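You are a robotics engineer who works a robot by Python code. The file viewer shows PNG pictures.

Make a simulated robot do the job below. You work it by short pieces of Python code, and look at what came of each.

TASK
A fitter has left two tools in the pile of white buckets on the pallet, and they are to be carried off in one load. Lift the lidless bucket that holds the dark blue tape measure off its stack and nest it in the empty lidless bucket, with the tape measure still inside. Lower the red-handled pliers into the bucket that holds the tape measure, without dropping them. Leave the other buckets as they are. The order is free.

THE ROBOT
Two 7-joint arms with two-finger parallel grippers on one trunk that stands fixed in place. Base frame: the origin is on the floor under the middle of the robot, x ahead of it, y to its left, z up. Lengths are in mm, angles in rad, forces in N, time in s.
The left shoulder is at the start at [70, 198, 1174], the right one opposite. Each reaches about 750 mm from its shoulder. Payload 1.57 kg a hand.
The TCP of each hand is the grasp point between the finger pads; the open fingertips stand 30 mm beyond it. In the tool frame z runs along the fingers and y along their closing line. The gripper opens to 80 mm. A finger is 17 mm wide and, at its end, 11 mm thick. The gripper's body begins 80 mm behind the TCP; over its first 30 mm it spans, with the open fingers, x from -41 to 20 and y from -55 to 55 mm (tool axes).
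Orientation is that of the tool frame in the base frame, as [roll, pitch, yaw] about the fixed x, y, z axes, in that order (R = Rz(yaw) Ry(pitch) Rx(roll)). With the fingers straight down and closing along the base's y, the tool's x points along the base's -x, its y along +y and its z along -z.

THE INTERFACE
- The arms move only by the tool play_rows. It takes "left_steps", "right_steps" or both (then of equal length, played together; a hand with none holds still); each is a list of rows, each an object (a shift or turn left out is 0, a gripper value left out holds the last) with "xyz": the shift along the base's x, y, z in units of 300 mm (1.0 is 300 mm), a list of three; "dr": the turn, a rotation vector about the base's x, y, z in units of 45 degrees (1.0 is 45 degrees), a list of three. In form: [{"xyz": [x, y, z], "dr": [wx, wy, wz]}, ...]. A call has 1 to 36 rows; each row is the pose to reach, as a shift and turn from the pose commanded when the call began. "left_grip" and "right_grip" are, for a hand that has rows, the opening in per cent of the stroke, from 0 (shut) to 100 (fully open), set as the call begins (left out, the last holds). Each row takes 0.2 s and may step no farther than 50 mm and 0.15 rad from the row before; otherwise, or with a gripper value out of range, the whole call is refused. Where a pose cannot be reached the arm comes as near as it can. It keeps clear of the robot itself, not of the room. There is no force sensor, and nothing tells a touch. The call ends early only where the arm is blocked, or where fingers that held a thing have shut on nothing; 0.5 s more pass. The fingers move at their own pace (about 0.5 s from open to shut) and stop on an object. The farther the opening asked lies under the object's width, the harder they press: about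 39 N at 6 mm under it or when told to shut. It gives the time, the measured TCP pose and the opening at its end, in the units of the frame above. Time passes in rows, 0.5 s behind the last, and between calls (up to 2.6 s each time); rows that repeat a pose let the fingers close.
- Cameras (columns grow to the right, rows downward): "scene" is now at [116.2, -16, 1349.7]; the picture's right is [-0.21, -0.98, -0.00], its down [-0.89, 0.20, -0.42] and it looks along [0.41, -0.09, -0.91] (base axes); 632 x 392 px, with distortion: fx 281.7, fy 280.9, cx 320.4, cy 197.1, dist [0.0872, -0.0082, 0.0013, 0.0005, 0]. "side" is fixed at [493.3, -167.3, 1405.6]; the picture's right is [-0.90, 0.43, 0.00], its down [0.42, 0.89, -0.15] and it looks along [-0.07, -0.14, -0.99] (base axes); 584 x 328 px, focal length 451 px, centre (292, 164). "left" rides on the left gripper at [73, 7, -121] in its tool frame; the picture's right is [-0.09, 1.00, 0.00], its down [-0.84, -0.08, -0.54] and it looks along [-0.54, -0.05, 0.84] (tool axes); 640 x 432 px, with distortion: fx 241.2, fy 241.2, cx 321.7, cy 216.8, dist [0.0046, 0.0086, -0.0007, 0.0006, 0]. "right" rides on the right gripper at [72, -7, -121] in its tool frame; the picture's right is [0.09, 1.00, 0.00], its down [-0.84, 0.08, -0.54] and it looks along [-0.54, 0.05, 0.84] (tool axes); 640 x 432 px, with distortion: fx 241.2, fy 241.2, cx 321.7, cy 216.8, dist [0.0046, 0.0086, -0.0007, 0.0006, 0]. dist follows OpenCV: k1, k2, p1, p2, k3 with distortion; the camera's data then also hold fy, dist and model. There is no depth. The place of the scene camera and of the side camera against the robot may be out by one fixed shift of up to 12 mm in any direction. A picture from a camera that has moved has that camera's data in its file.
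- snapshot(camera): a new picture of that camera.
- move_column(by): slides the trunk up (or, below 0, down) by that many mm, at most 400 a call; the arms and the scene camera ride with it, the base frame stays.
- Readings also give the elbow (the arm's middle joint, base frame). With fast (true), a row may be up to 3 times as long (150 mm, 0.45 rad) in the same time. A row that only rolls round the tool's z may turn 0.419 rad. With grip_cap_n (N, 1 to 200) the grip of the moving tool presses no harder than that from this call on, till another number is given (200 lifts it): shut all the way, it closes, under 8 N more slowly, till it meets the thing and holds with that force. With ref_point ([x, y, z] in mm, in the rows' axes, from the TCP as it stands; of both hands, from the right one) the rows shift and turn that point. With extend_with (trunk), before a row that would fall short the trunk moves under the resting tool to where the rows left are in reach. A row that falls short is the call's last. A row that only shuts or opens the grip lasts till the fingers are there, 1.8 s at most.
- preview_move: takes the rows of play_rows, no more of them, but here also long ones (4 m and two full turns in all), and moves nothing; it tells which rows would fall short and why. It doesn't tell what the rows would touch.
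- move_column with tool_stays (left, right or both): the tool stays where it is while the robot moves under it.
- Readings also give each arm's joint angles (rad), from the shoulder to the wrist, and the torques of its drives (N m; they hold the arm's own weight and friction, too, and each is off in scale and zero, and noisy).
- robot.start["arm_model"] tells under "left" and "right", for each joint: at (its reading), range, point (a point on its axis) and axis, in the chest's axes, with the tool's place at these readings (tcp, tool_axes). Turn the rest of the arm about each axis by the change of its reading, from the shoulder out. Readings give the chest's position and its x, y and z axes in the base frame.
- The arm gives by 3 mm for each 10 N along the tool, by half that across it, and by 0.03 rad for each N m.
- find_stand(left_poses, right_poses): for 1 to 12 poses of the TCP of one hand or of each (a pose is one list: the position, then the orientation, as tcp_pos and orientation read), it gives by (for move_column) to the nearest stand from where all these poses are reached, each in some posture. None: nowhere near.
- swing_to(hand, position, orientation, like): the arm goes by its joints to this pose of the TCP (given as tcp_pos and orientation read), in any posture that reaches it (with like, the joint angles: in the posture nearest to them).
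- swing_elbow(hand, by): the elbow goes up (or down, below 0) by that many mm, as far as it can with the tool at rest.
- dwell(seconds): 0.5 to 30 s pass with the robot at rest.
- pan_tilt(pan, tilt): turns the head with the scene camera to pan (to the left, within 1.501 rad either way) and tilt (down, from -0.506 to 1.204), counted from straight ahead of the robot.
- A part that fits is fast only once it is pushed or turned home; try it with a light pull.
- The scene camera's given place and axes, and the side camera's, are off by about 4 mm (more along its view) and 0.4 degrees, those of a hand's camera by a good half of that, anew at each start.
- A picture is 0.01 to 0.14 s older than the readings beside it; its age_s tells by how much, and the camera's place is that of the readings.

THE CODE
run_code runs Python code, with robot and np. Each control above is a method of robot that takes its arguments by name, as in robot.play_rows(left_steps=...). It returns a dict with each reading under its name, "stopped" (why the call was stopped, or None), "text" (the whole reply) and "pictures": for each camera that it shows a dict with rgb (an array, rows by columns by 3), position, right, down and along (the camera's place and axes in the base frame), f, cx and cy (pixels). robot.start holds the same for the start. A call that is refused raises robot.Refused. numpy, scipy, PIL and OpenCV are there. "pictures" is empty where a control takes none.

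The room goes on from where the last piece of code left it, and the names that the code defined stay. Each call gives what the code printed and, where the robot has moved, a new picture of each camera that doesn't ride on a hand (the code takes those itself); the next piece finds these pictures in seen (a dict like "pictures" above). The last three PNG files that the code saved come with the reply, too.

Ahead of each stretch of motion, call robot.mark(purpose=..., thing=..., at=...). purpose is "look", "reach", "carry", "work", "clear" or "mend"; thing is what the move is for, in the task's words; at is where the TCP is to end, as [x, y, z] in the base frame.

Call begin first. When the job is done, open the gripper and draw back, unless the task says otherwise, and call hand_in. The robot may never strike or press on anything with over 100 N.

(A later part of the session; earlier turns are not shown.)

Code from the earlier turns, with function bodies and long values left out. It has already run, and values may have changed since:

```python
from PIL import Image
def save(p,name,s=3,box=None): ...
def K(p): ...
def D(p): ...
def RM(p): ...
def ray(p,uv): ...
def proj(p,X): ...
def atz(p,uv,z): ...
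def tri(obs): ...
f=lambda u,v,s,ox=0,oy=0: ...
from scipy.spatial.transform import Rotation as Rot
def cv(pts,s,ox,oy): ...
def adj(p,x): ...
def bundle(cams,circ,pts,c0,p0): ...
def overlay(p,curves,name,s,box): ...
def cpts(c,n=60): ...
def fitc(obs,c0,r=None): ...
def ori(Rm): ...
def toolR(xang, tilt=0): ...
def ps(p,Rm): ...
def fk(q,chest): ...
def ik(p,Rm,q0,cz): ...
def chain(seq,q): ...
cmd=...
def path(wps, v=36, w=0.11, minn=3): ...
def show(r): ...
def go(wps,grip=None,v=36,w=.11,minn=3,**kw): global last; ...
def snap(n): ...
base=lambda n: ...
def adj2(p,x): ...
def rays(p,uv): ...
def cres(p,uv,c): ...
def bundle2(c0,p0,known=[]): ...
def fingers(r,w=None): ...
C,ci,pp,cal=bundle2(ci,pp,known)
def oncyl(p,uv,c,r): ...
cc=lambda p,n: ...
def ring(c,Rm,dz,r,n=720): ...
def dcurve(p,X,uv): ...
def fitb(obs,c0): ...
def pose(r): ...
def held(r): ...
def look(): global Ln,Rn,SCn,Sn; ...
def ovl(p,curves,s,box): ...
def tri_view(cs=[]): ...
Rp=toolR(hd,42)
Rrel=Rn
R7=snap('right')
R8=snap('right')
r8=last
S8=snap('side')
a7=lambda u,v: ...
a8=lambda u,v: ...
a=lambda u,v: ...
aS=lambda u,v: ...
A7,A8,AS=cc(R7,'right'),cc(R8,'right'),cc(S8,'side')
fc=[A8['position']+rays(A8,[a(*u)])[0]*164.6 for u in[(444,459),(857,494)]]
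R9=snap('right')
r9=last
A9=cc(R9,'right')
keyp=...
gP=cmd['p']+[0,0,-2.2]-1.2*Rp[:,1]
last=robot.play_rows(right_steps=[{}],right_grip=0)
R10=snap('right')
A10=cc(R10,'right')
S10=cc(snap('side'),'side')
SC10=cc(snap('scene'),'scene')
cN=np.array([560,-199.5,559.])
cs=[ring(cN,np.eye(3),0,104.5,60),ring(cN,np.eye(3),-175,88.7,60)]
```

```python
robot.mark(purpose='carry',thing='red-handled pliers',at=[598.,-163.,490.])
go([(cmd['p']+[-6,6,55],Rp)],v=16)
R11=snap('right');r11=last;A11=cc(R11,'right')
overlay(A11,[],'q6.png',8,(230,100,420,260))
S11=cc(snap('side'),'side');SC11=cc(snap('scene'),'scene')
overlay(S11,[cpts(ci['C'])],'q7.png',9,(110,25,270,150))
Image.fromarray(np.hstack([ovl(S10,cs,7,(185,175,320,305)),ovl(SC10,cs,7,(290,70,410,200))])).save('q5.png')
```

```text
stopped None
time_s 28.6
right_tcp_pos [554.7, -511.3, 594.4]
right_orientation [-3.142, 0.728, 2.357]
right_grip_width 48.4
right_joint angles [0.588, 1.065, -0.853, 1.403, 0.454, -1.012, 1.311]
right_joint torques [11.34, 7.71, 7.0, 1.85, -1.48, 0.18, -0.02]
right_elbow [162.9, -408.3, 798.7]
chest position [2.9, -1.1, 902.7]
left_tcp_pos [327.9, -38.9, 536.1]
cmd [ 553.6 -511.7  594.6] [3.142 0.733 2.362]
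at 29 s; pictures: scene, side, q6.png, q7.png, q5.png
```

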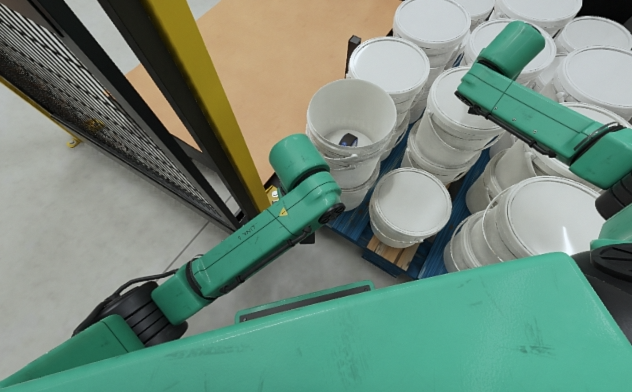

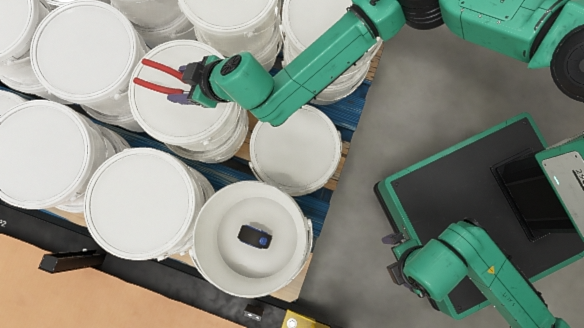

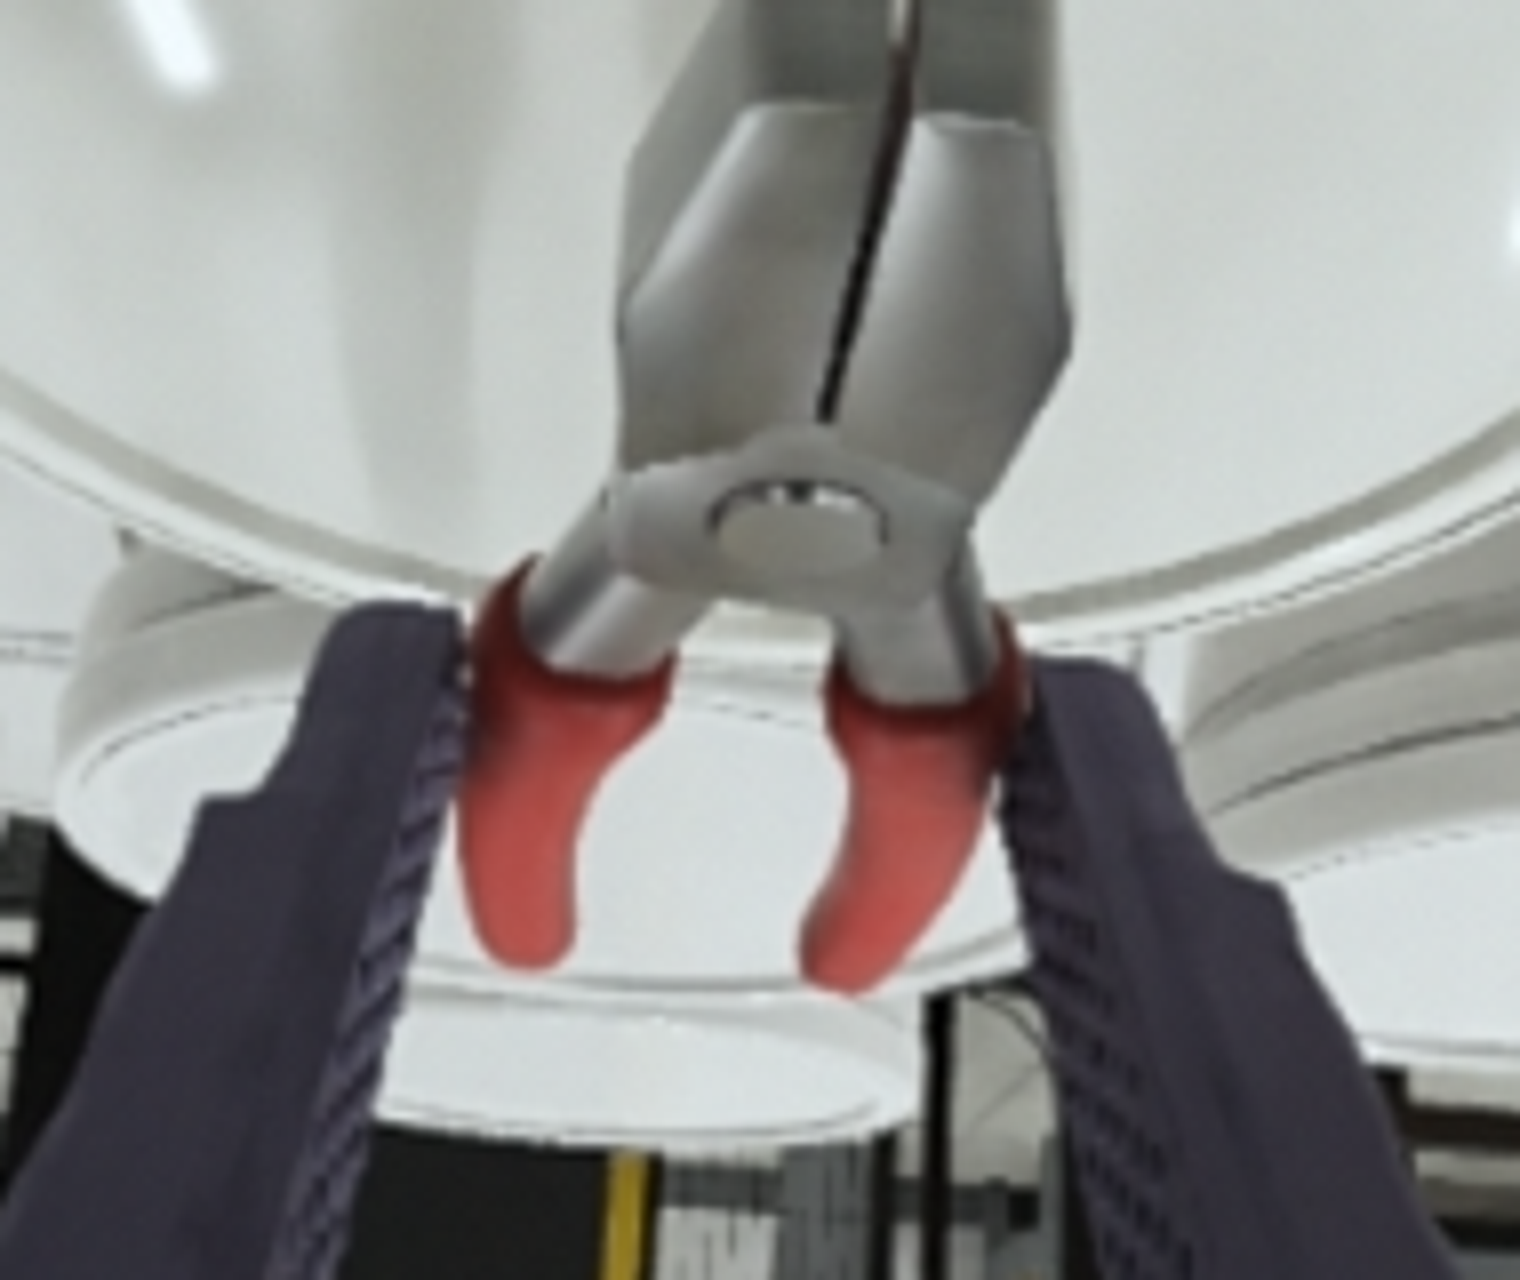

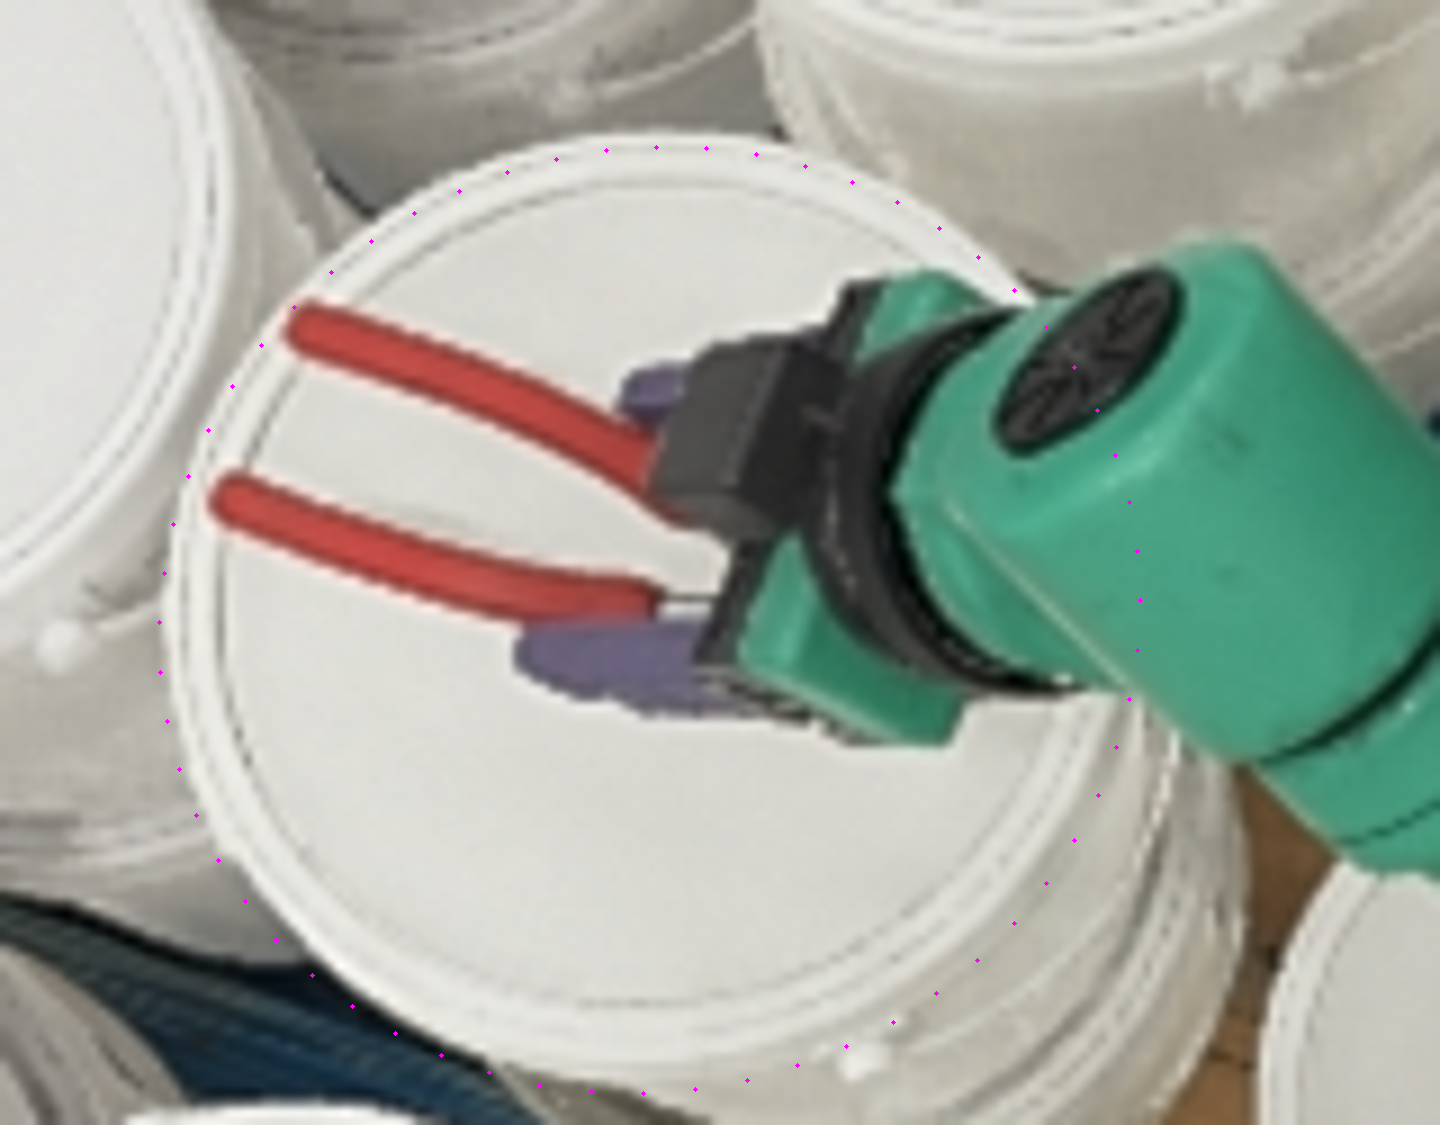

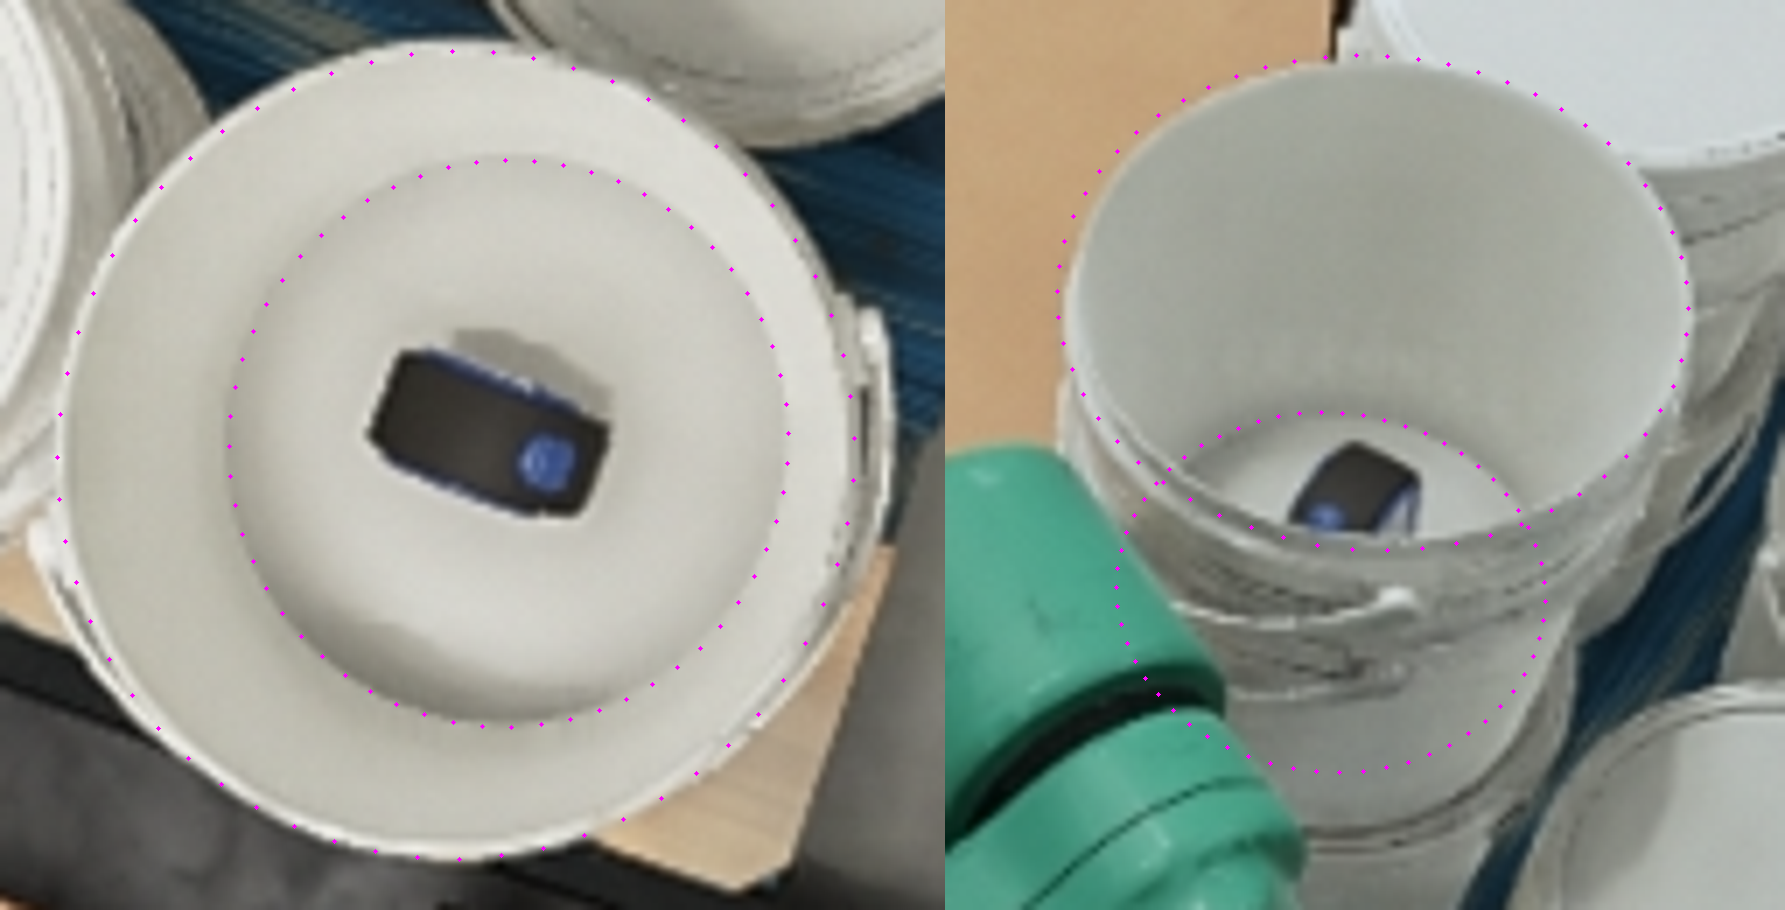

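```python
p9,R9m=pose(r9)
W=np.array([[512,-469.6,521.7],[618.5,-604.3,521.7],[646.2,-574.2,521.7]])
PT=(W-p9)@R9m;PT[:,1]+=[4,1.3,1.3];print(PT.round(1))
feetT=PT[1:].mean(0)
cN=np.array([562.3,-199.3,559.]);zf=384.
eh=np.array([np.cos(np.radians(43)),np.sin(np.radians(43)),0])
Rq=toolR(43,-26)
def tcp_for(r,h,Rm=None):
    Rm=Rq if Rm is None else Rm
    X=cN+r*eh;X[2]=zf+h;return X-Rm@feetT
pF=tcp_for(31,0);print(pF,((pF+PT@Rq.T)-cN).round(1),((pF+PT@Rq.T)-cN)@eh)
from scipy.spatial.transform import Slerp
sl=Slerp([0,1],Rot.from_matrix([cmd['R'],Rq]))
wp=[(np.array([570,-400,675.]),sl(.4).as_matrix()),(np.array([583,-250,697.]),sl(.85).as_matrix()),(tcp_for(36,185),Rq),(tcp_for(38,80),Rq)]
rows=path(wp,v=32)
for r in rows:
    p=cmd['p']+np.array(r['xyz'])*300;Rm=Rot.from_rotvec(np.array(r['dr'])*np.pi/4).as_matrix()@cmd['R'];X=p+PT@Rm.T
    print(p.round(),X[:,2].round(),np.linalg.norm((X-cN)[:,:2],axis=1).round())
print(robot.preview_move(right_steps=path(wp+[(pF,Rq)],v=32))['text'])
chain([(p.round(),Rm,903) for p,Rm in wp+[(pF,Rq)]],np.array(last['right_joint angles']))
```

```text
[[ 64.6   2.  -29.7]
 [-61.8 -21.2  84.6]
 [-60.7  19.7  83.5]]
[ 598.77769108 -166.29455444  486.42003119] [[  70.8   62.3  -17.5]
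 [   8.5   35.9 -175.7]
 [  36.8    6.4 -174.3]] [94.26401203 30.74352117 31.25647883]
[ 554. -507.  600.] [580. 576. 577.] [262. 399. 374.]
[ 556. -498.  609.] [592. 582. 584.] [249. 390. 368.]
[ 559. -483.  624.] [610. 589. 593.] [229. 377. 357.]
[ 561. -468.  637.] [628. 596. 602.] [210. 362. 345.]
[ 563. -453.  649.] [644. 601. 609.] [191. 346. 332.]
[ 565. -437.  659.] [659. 605. 614.] [172. 328. 317.]
[ 568. -421.  668.] [673. 607. 617.] [154. 309. 302.]
[ 570. -404.  674.] [684. 607. 618.] [136. 289. 285.]
[ 571. -388.  678.] [693. 606. 617.] [119. 268. 267.]
[ 573. -372.  682.] [702. 604. 616.] [104. 246. 249.]
[ 574. -355.  686.] [711. 603. 614.] [ 90. 223. 230.]
[ 575. -339.  689.] [719. 602. 613.] [ 78. 200. 210.]
[ 576. -321.  692.] [726. 601. 611.] [ 66. 175. 189.]
[ 578. -303.  694.] [733. 599. 609.] [ 56. 148. 165.]
[ 579. -283.  696.] [738. 598. 607.] [ 49. 119. 140.]
[ 582. -260.  697.] [743. 597. 604.] [ 46.  88. 113.]
[ 586. -234.  696.] [745. 594. 600.] [52. 53. 82.]
[ 592. -205.  691.] [743. 588. 592.] [69. 14. 52.]
[ 599. -176.  682.] [736. 579. 581.] [89. 24. 38.]
[ 603. -162.  659.] [714. 555. 557.] [100.  42.  42.]
[ 604. -162.  628.] [683. 525. 526.] [101.  43.  43.]
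[ 604. -162.  597.] [652. 494. 495.] [101.  43.  43.]
[ 604. -162.  577.] [632. 474. 475.] [101.  43.  43.]
[ 604. -162.  566.] [621. 463. 465.] [101.  43.  43.]
every row is in reach
[ 570. -400.  675.] 903 [ 0.89  0.84 -0.73  1.42  0.77 -1.59  1.75] 0.0 [ 224. -371.  807.]
[ 583. -250.  697.] 903 [ 0.9   0.6  -0.55  1.48  0.96 -1.7   2.6 ] 0.0 [ 253. -326.  789.]
[ 602. -163.  671.] 903 [ 0.8   0.32 -0.43  1.43  0.75 -1.62  2.84] 0.0 [ 261. -266.  755.]
[ 604. -162.  566.] 903 [ 0.67  0.22 -0.39  1.23  0.62 -1.39  2.69] 0.0 [ 243. -242.  727.]
[ 599. -166.  486.] 903 [ 0.64  0.15 -0.37  0.97  0.59 -1.17  2.55] 0.0 [ 240. -225.  721.]
at 29 s; pictures: scene, side
```

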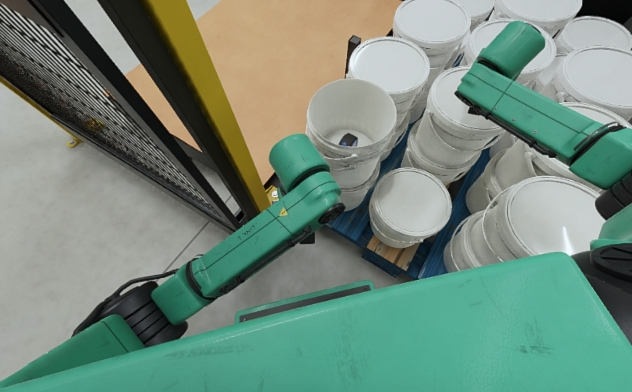

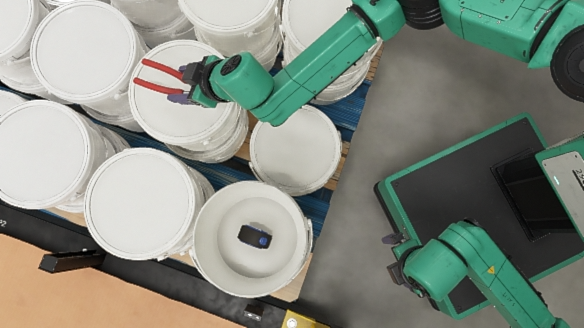

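```python
robot.mark(purpose='carry',thing='red-handled pliers',at=[float(x) for x in pF])
go(wp,v=34,w=.125)
def plview(tag):
    look();p,Rm=pose(last);X=p+PT@Rm.T;print('pliers r',((X-cN)@eh).round(1),'z',X[:,2].round(1))
    cs=[ring(cN,np.eye(3),0,104.5,60),ring(cN,np.eye(3),-175,88.7,60),X]
    overlay(Rn,cs,f'{tag}r.png',4,(150,0,500,330))
    Image.fromarray(np.hstack([ovl(Sn,cs,6,(170,158,340,328)),ovl(SCn,cs,6,(270,30,440,200))])).save(f'{tag}s.png')
plview('w1');Rw1=Rn;rw1=last
```

```text
stopped None
time_s 33.3
right_tcp_pos [603.0, -161.4, 564.9]
right_orientation [-3.139, -0.452, 0.752]
right_grip_width 48.0
right_joint angles [0.688, 0.309, -0.511, 1.271, 0.723, -1.353, 2.758]
right_joint torques [14.09, 1.0, 3.89, 6.38, -0.7, 0.42, 0.0]
right_elbow [241.0, -260.7, 730.8]
chest position [3.2, -1.3, 903.7]
left_tcp_pos [327.9, -38.6, 536.0]
cmd [ 603.9 -161.5  566.4] [ 3.142 -0.454  0.75 ]
pliers r [100.8  36.9  37.6] z [619.9 461.8 463.2]
at 33 s; pictures: scene, side, w1r.png
```

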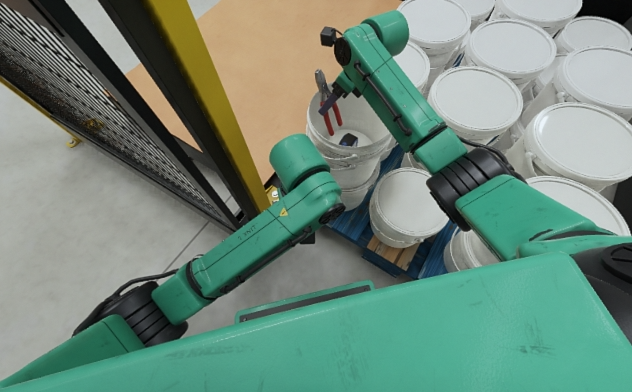

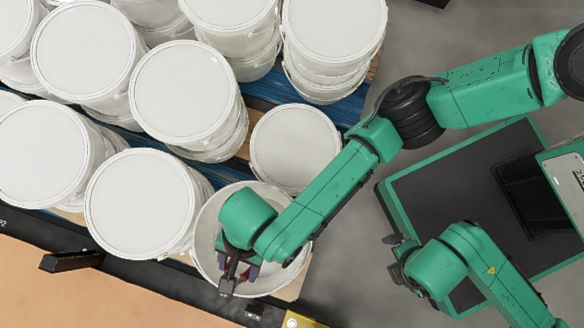

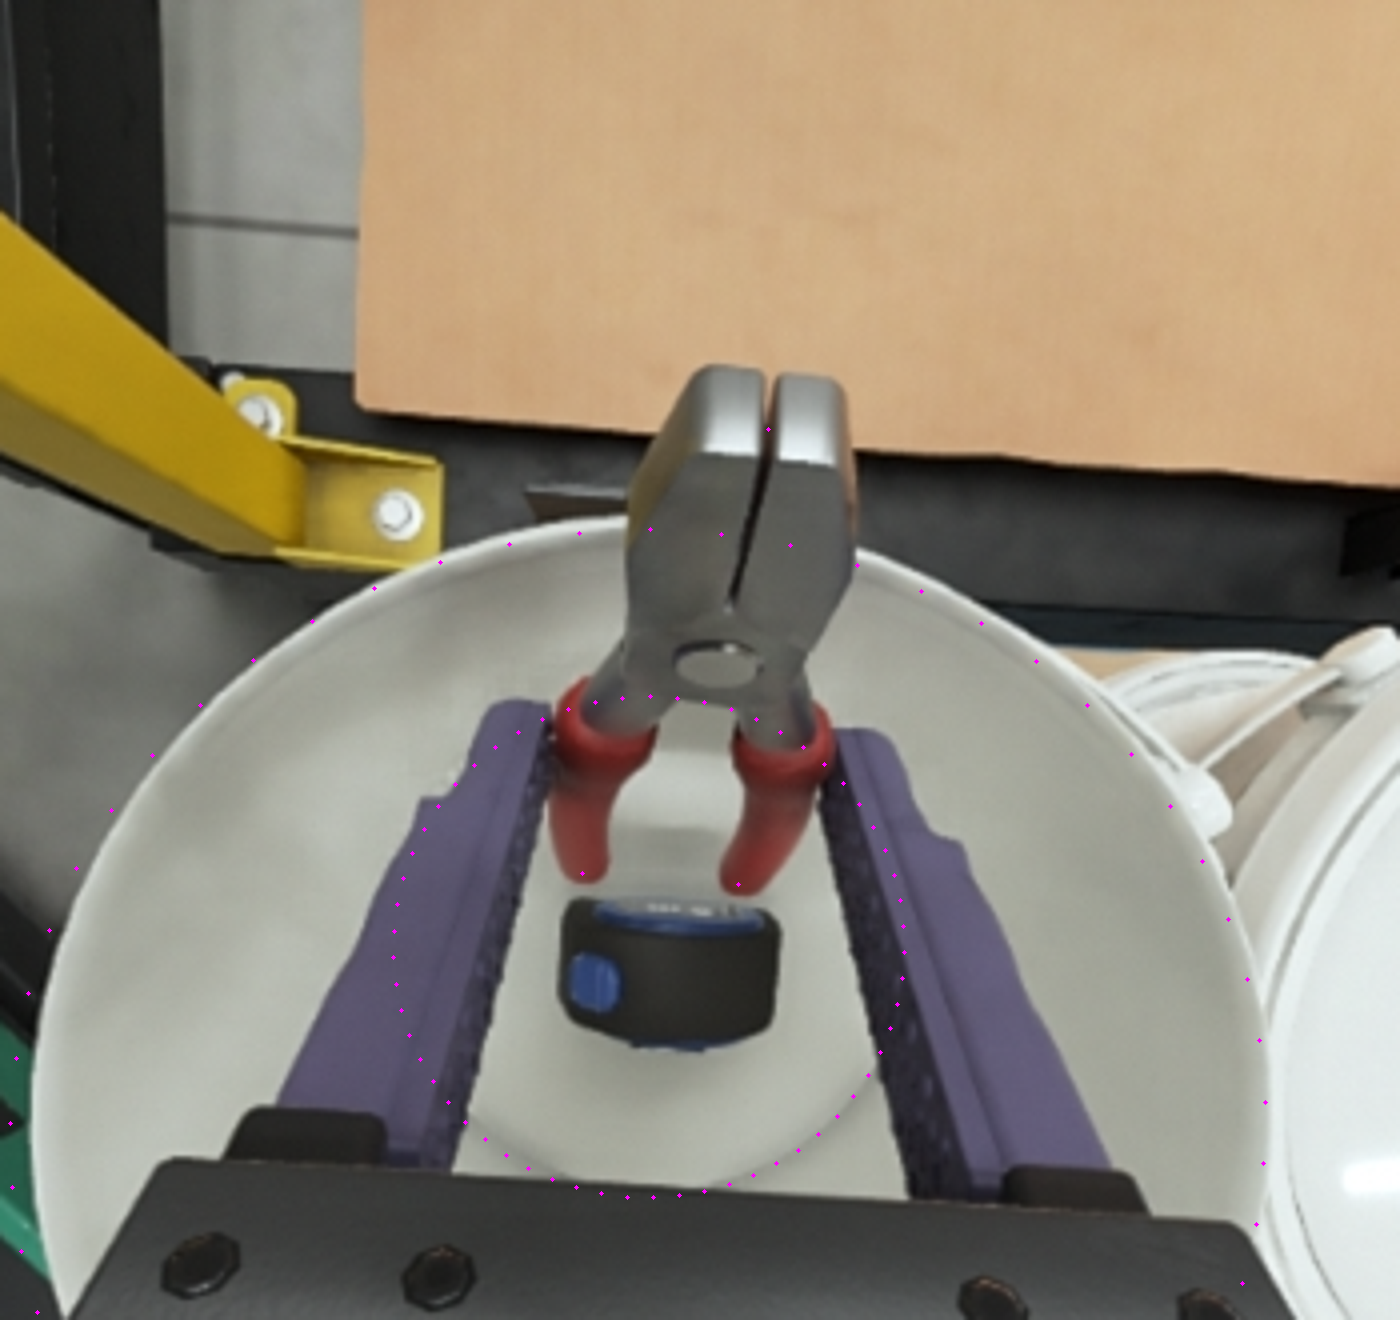

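```python
w=lambda u,v:f(u,v,4,150,0)
obs=[(Rw1,'r',[w(*u) for u in[(68,1315),(32,1120),(55,940),(140,775),(260,652),(400,572),(520,530),(620,516),(860,547),(1000,615),(1120,710),(1232,890),(1268,1050),(1262,1200)]]),
(Rw1,'b',[w(*u) for u in[(470,1115),(520,1160),(570,1181),(720,1185),(800,1142),(870,1068)]])]
xN=fitb(obs,cN)
xN2=fitb(obs+[(Rrel,'b',cv([(510,290),(545,165),(690,96),(540,430),(630,528),(900,530)],3,0,0)),(Rrel,'r',cv([(10,640),(100,718),(250,815),(400,880),(650,25),(770,140),(860,262),(925,400),(957,560),(945,735),(860,843)],3,0,0))],cN)
print('tape far side r',[(round((atz(Rw1,w(*u),z)-xN[:3])@eh,1)) for u,z in[((680,897),392),((680,900),400),((680,918),432),((680,935),442),((580,898),386)]])
print('cam',Rw1['position'],(Rw1['position']-xN[:3])@eh)
for n,u,z in[('tip back',(771,371),617),('tip front',(767,460),621),('footL',(583,884),466),('footR',(740,897),466)]:
    X=atz(Rw1,w(*u),z)-xN[:3];print(n,(X@eh).round(1),(X@[-eh[1],eh[0],0]).round(1))
p,Rm=pose(last)
overlay(SCn,[p+PT@Rm.T],'w1c.png',10,(285,55,405,175))
```

```text
[ 566.3 -198.9  557. ] [-0.12  0.73] rms 0.55
[ 564.9 -198.9  558.5] [-0.23 -0.11] rms 1.18
tape far side r [np.float64(19.0), np.float64(19.2), np.float64(18.8), np.float64(15.6), np.float64(15.1)]
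cam [ 609.2437563  -146.5137992   713.68229946] 67.10463749232296
tip back 103.7 0.3
tip front 94.5 0.3
footL 31.5 23.1
footR 31.3 -17.7
at 33 s; pictures: w1c.png
```

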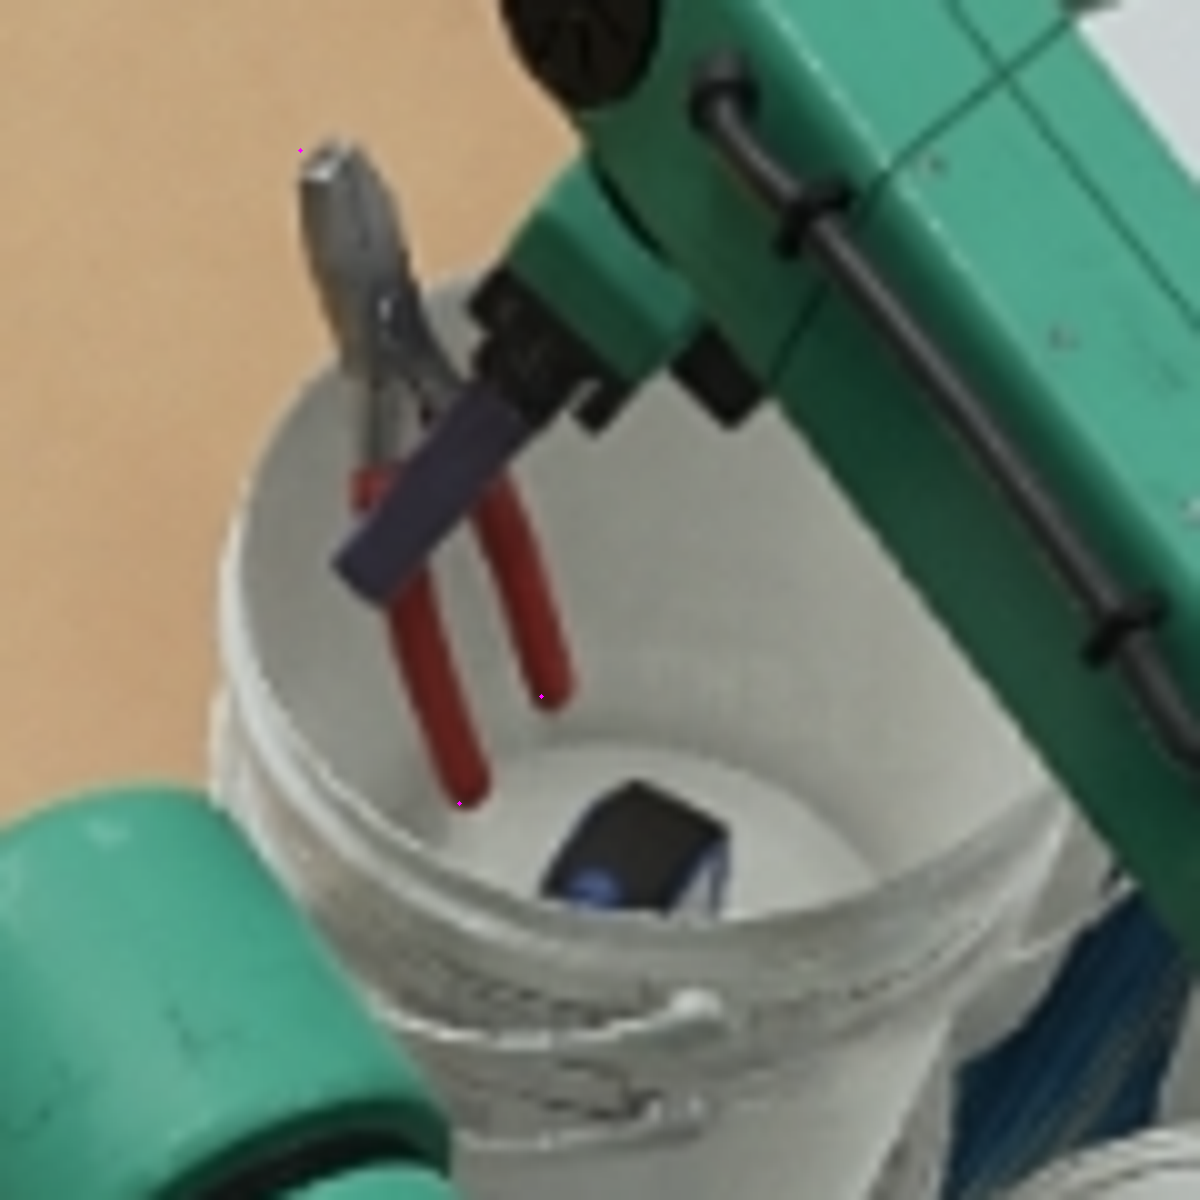

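```python
go([(tcp_for(32.5,30),Rq),(tcp_for(32.5,3),Rq)],v=16)
plview('w2');Rw2=Rn;rw2=last
overlay(SCn,[],'w2c.png',10,(285,55,405,175))
```

```text
stopped None
time_s 35.1
right_tcp_pos [600.3, -164.8, 489.2]
right_orientation [-3.137, -0.452, 0.752]
right_grip_width 48.0
right_joint angles [0.663, 0.264, -0.564, 1.037, 0.733, -1.131, 2.655]
right_joint torques [14.77, 0.42, 3.35, 6.02, -0.54, 0.46, -0.05]
right_elbow [237.8, -249.3, 723.8]
chest position [3.2, -1.3, 904.2]
left_tcp_pos [328.0, -38.6, 536.0]
cmd [ 599.9 -165.3  489.4] [ 3.142 -0.454  0.75 ]
pliers r [96.5 32.6 33.3] z [544.2 386.2 387.5]
at 35 s; pictures: scene, side, w2r.png, w2c.png
```

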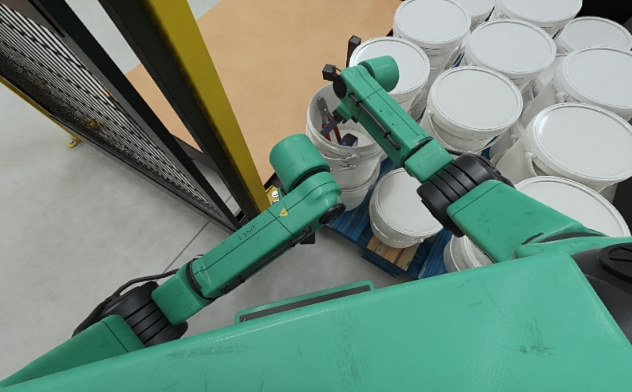

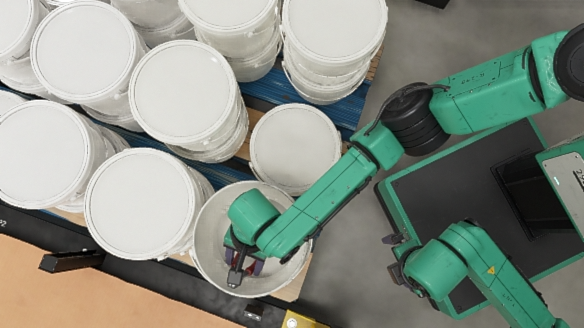

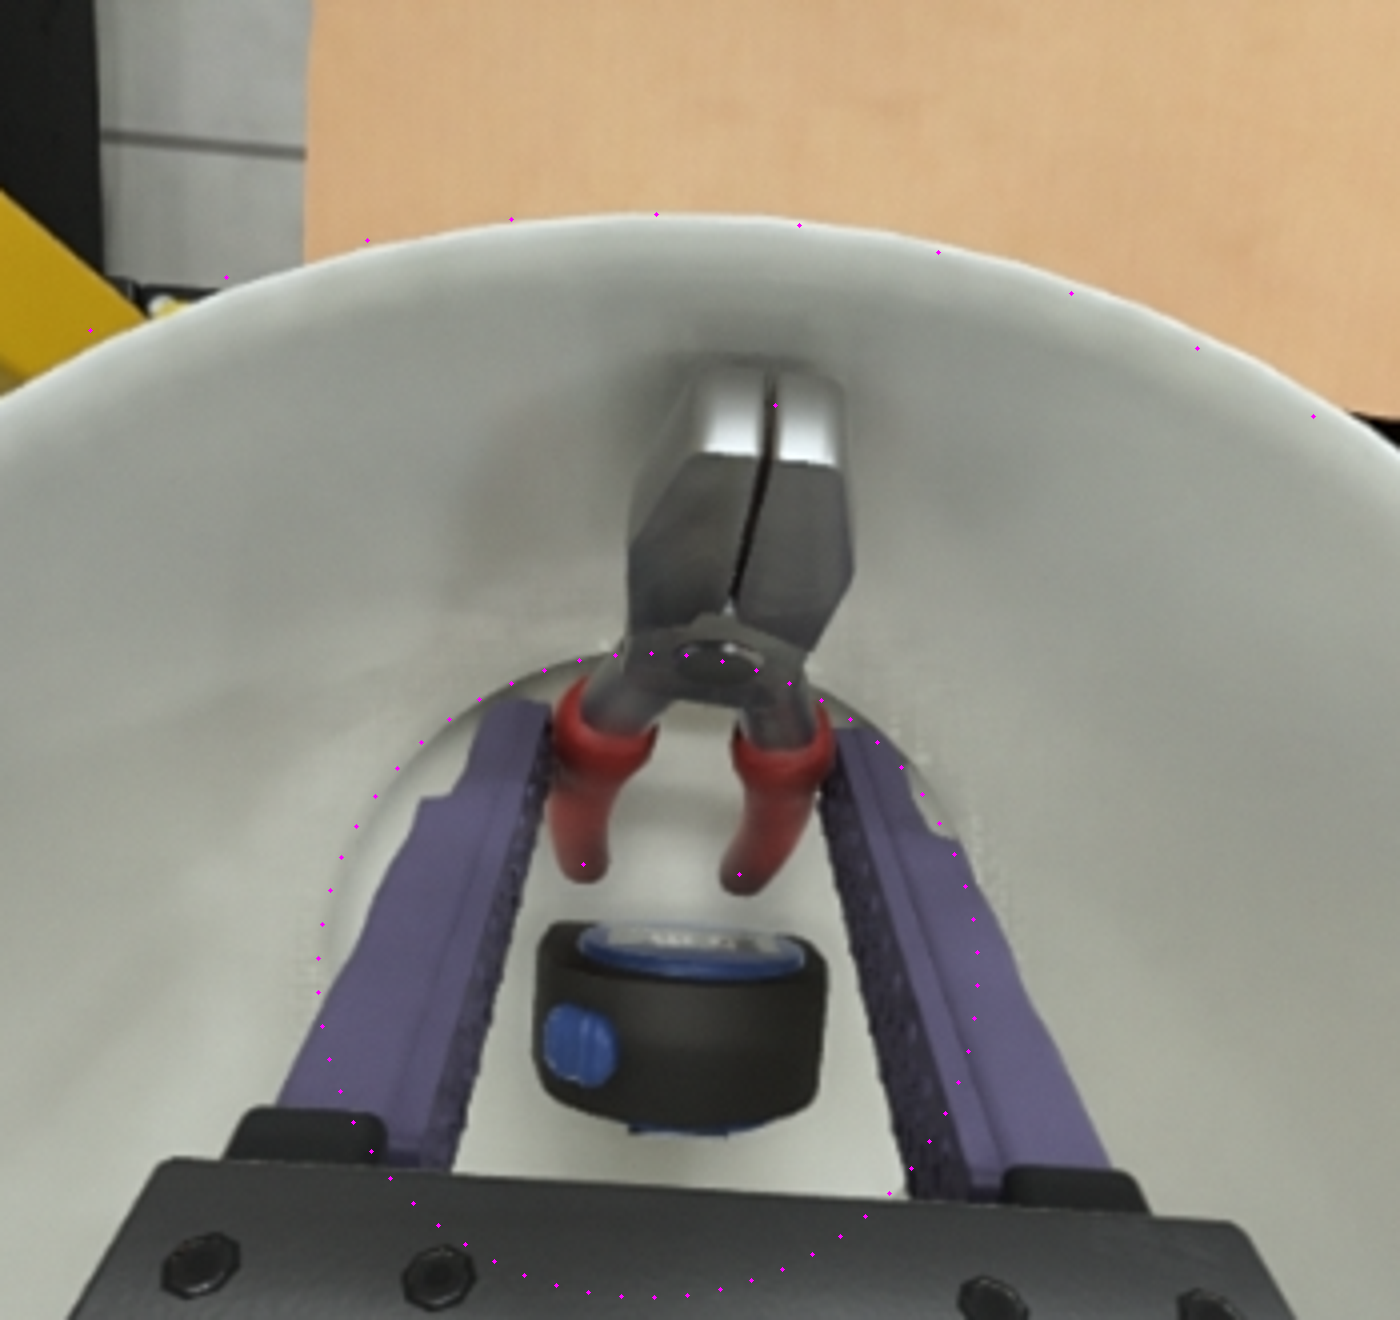

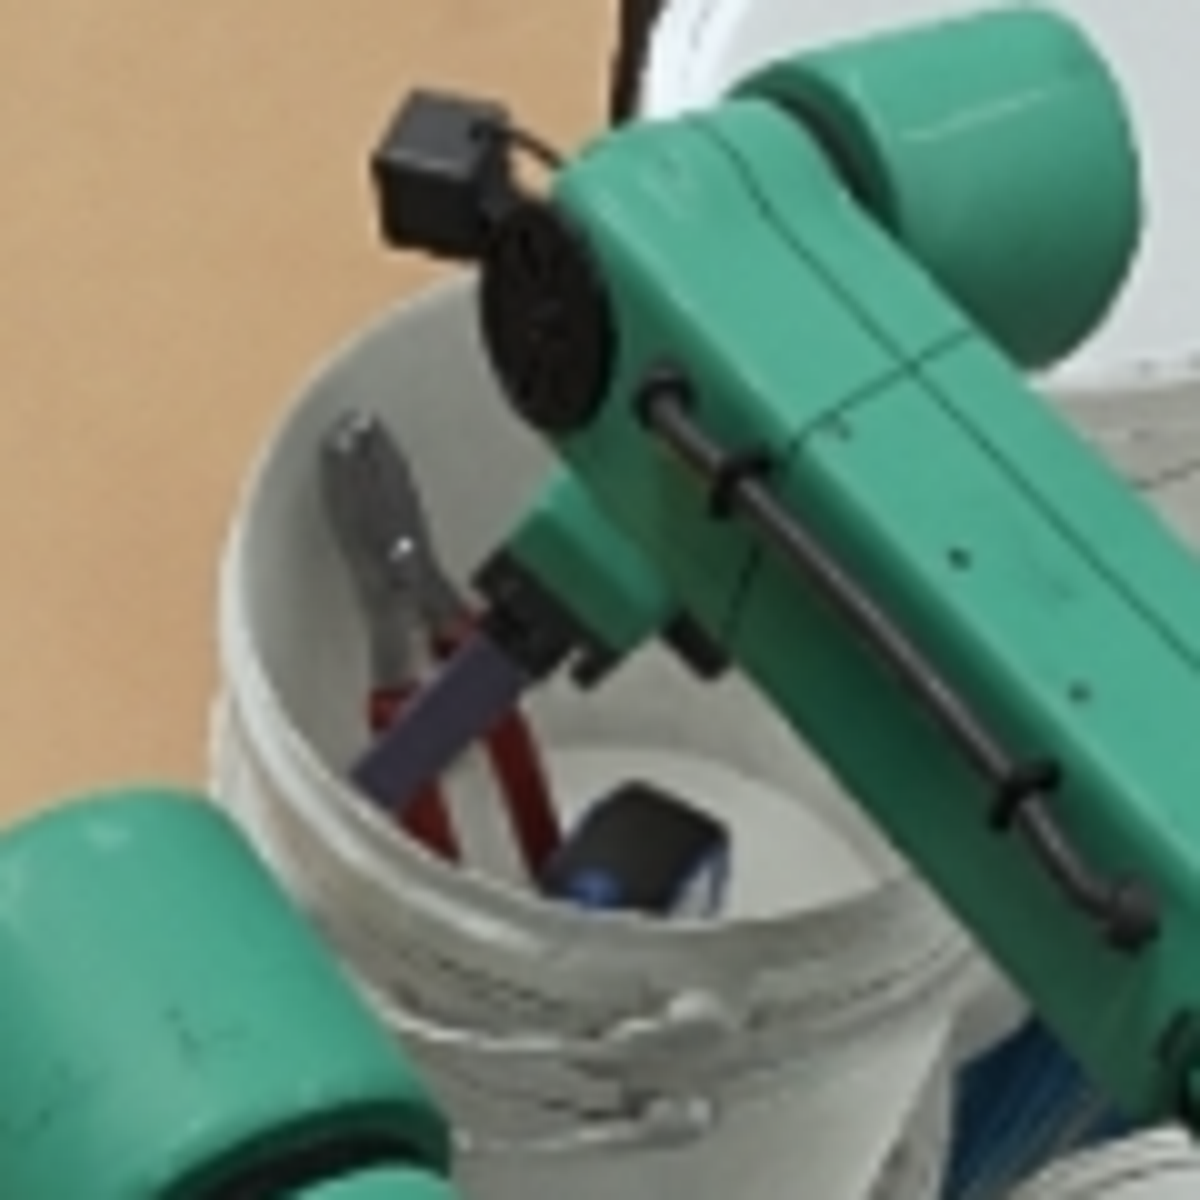

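```python
def nudge(d):
    global last
    d=np.array(d,float)
    last=robot.play_rows(right_steps=[{'xyz':[float(x) for x in d*k/300]} for k in(.5,1)]);cmd['p']=cmd['p']+d;show(last);print(cmd['p'])
nudge([0,0,-4.5])
plview('w3')
```

```text
stopped None
time_s 35.7
right_tcp_pos [598.7, -164.0, 483.6]
right_orientation [-3.137, -0.452, 0.752]
right_grip_width 48.0
right_joint angles [0.665, 0.258, -0.565, 1.018, 0.735, -1.117, 2.648]
right_joint torques [14.66, 0.56, 3.38, 6.36, -0.65, 0.49, -0.01]
right_elbow [239.6, -249.2, 725.5]
chest position [3.2, -1.3, 904.2]
left_tcp_pos [328.0, -38.6, 536.0]
[ 599.87472164 -165.2715569   484.92003119]
pliers r [95.9 32.  32.7] z [538.6 380.6 381.9]
at 36 s; pictures: scene, side, w3r.png
```

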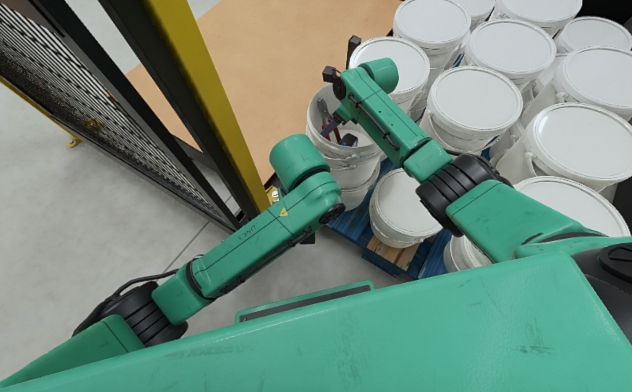

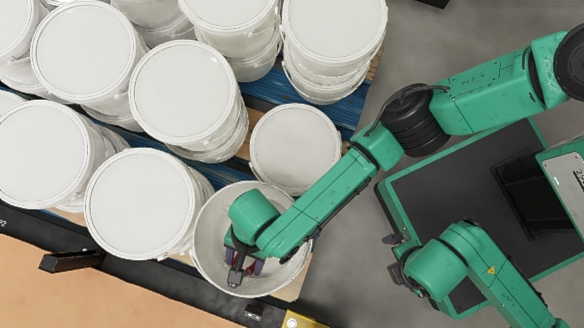

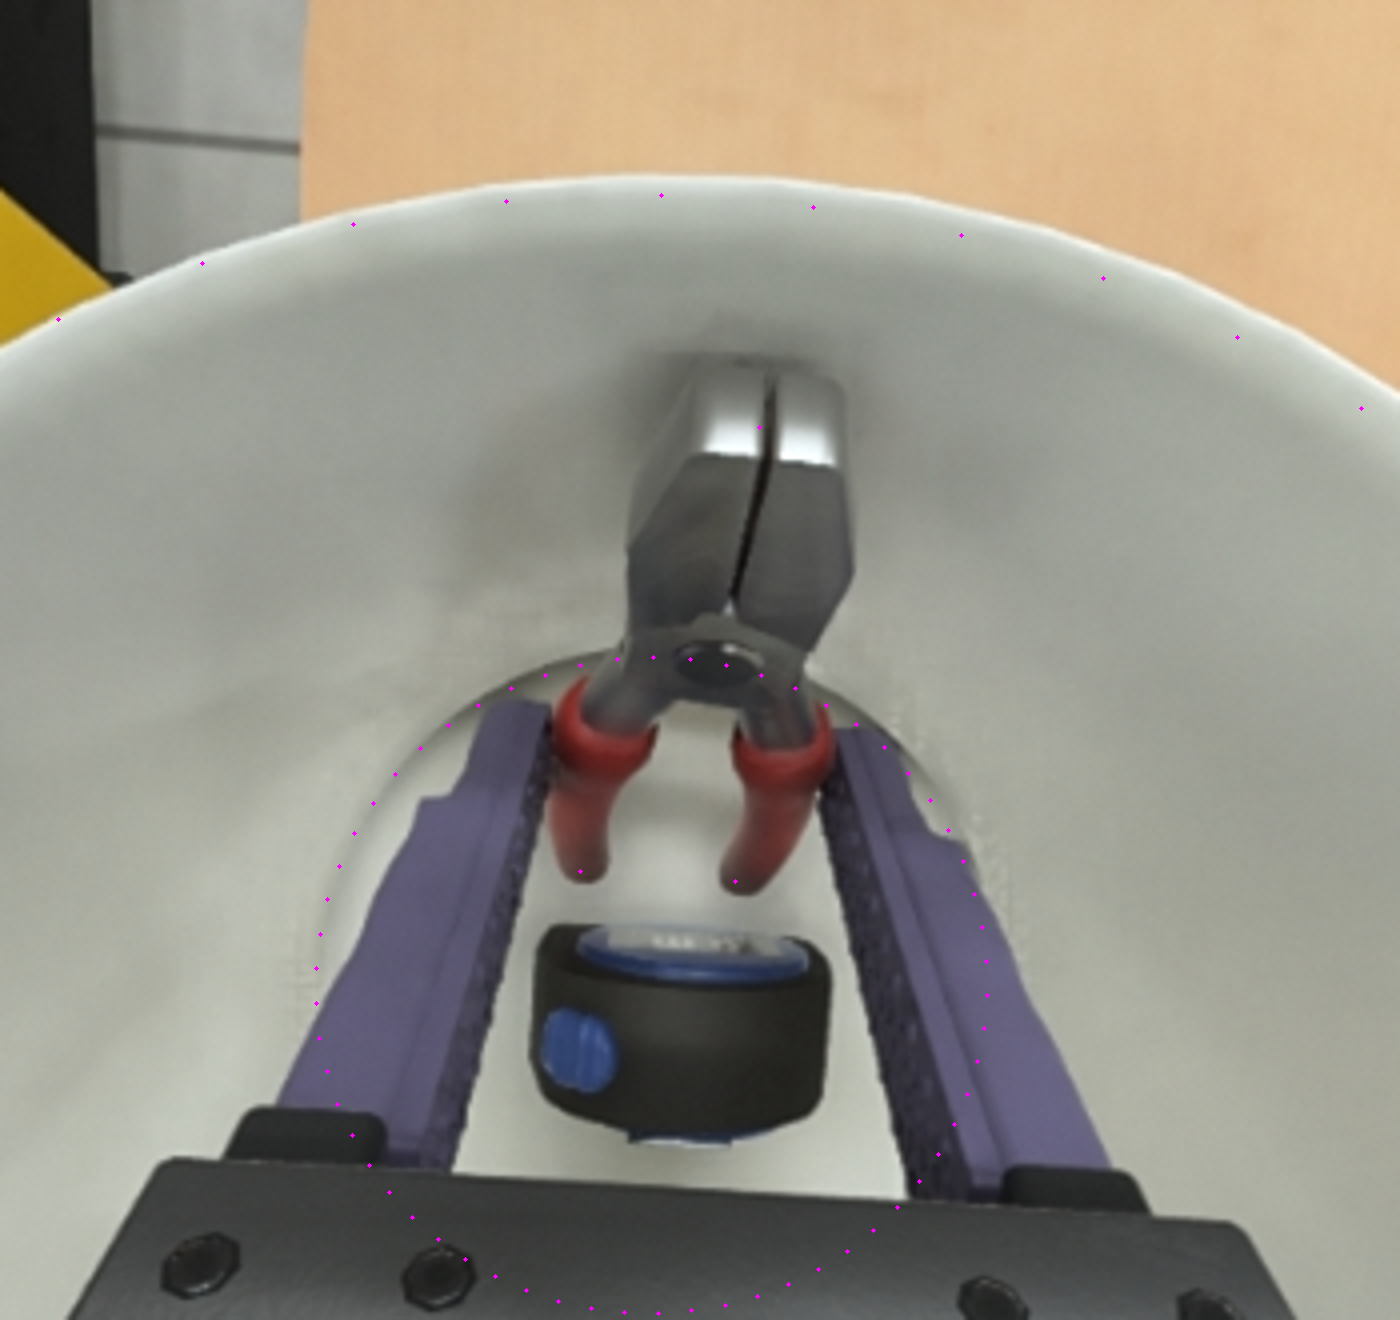

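```python
nudge([0,0,-4])
plview('w4')
```

```text
stopped None
time_s 36.3
right_tcp_pos [599.1, -164.5, 482.3]
right_orientation [-3.137, -0.452, 0.752]
right_grip_width 48.0
right_joint angles [0.67, 0.253, -0.569, 0.998, 0.737, -1.107, 2.641]
right_joint torques [14.42, 0.26, 3.08, 5.73, -0.59, 0.49, -0.04]
right_elbow [240.5, -246.4, 726.1]
chest position [2.9, -1.3, 904.2]
left_tcp_pos [327.8, -38.7, 536.1]
[ 599.87472164 -165.2715569   480.92003119]
pliers r [95.8 31.9 32.6] z [537.3 379.3 380.6]
at 36 s; pictures: scene, side, w4r.png
```

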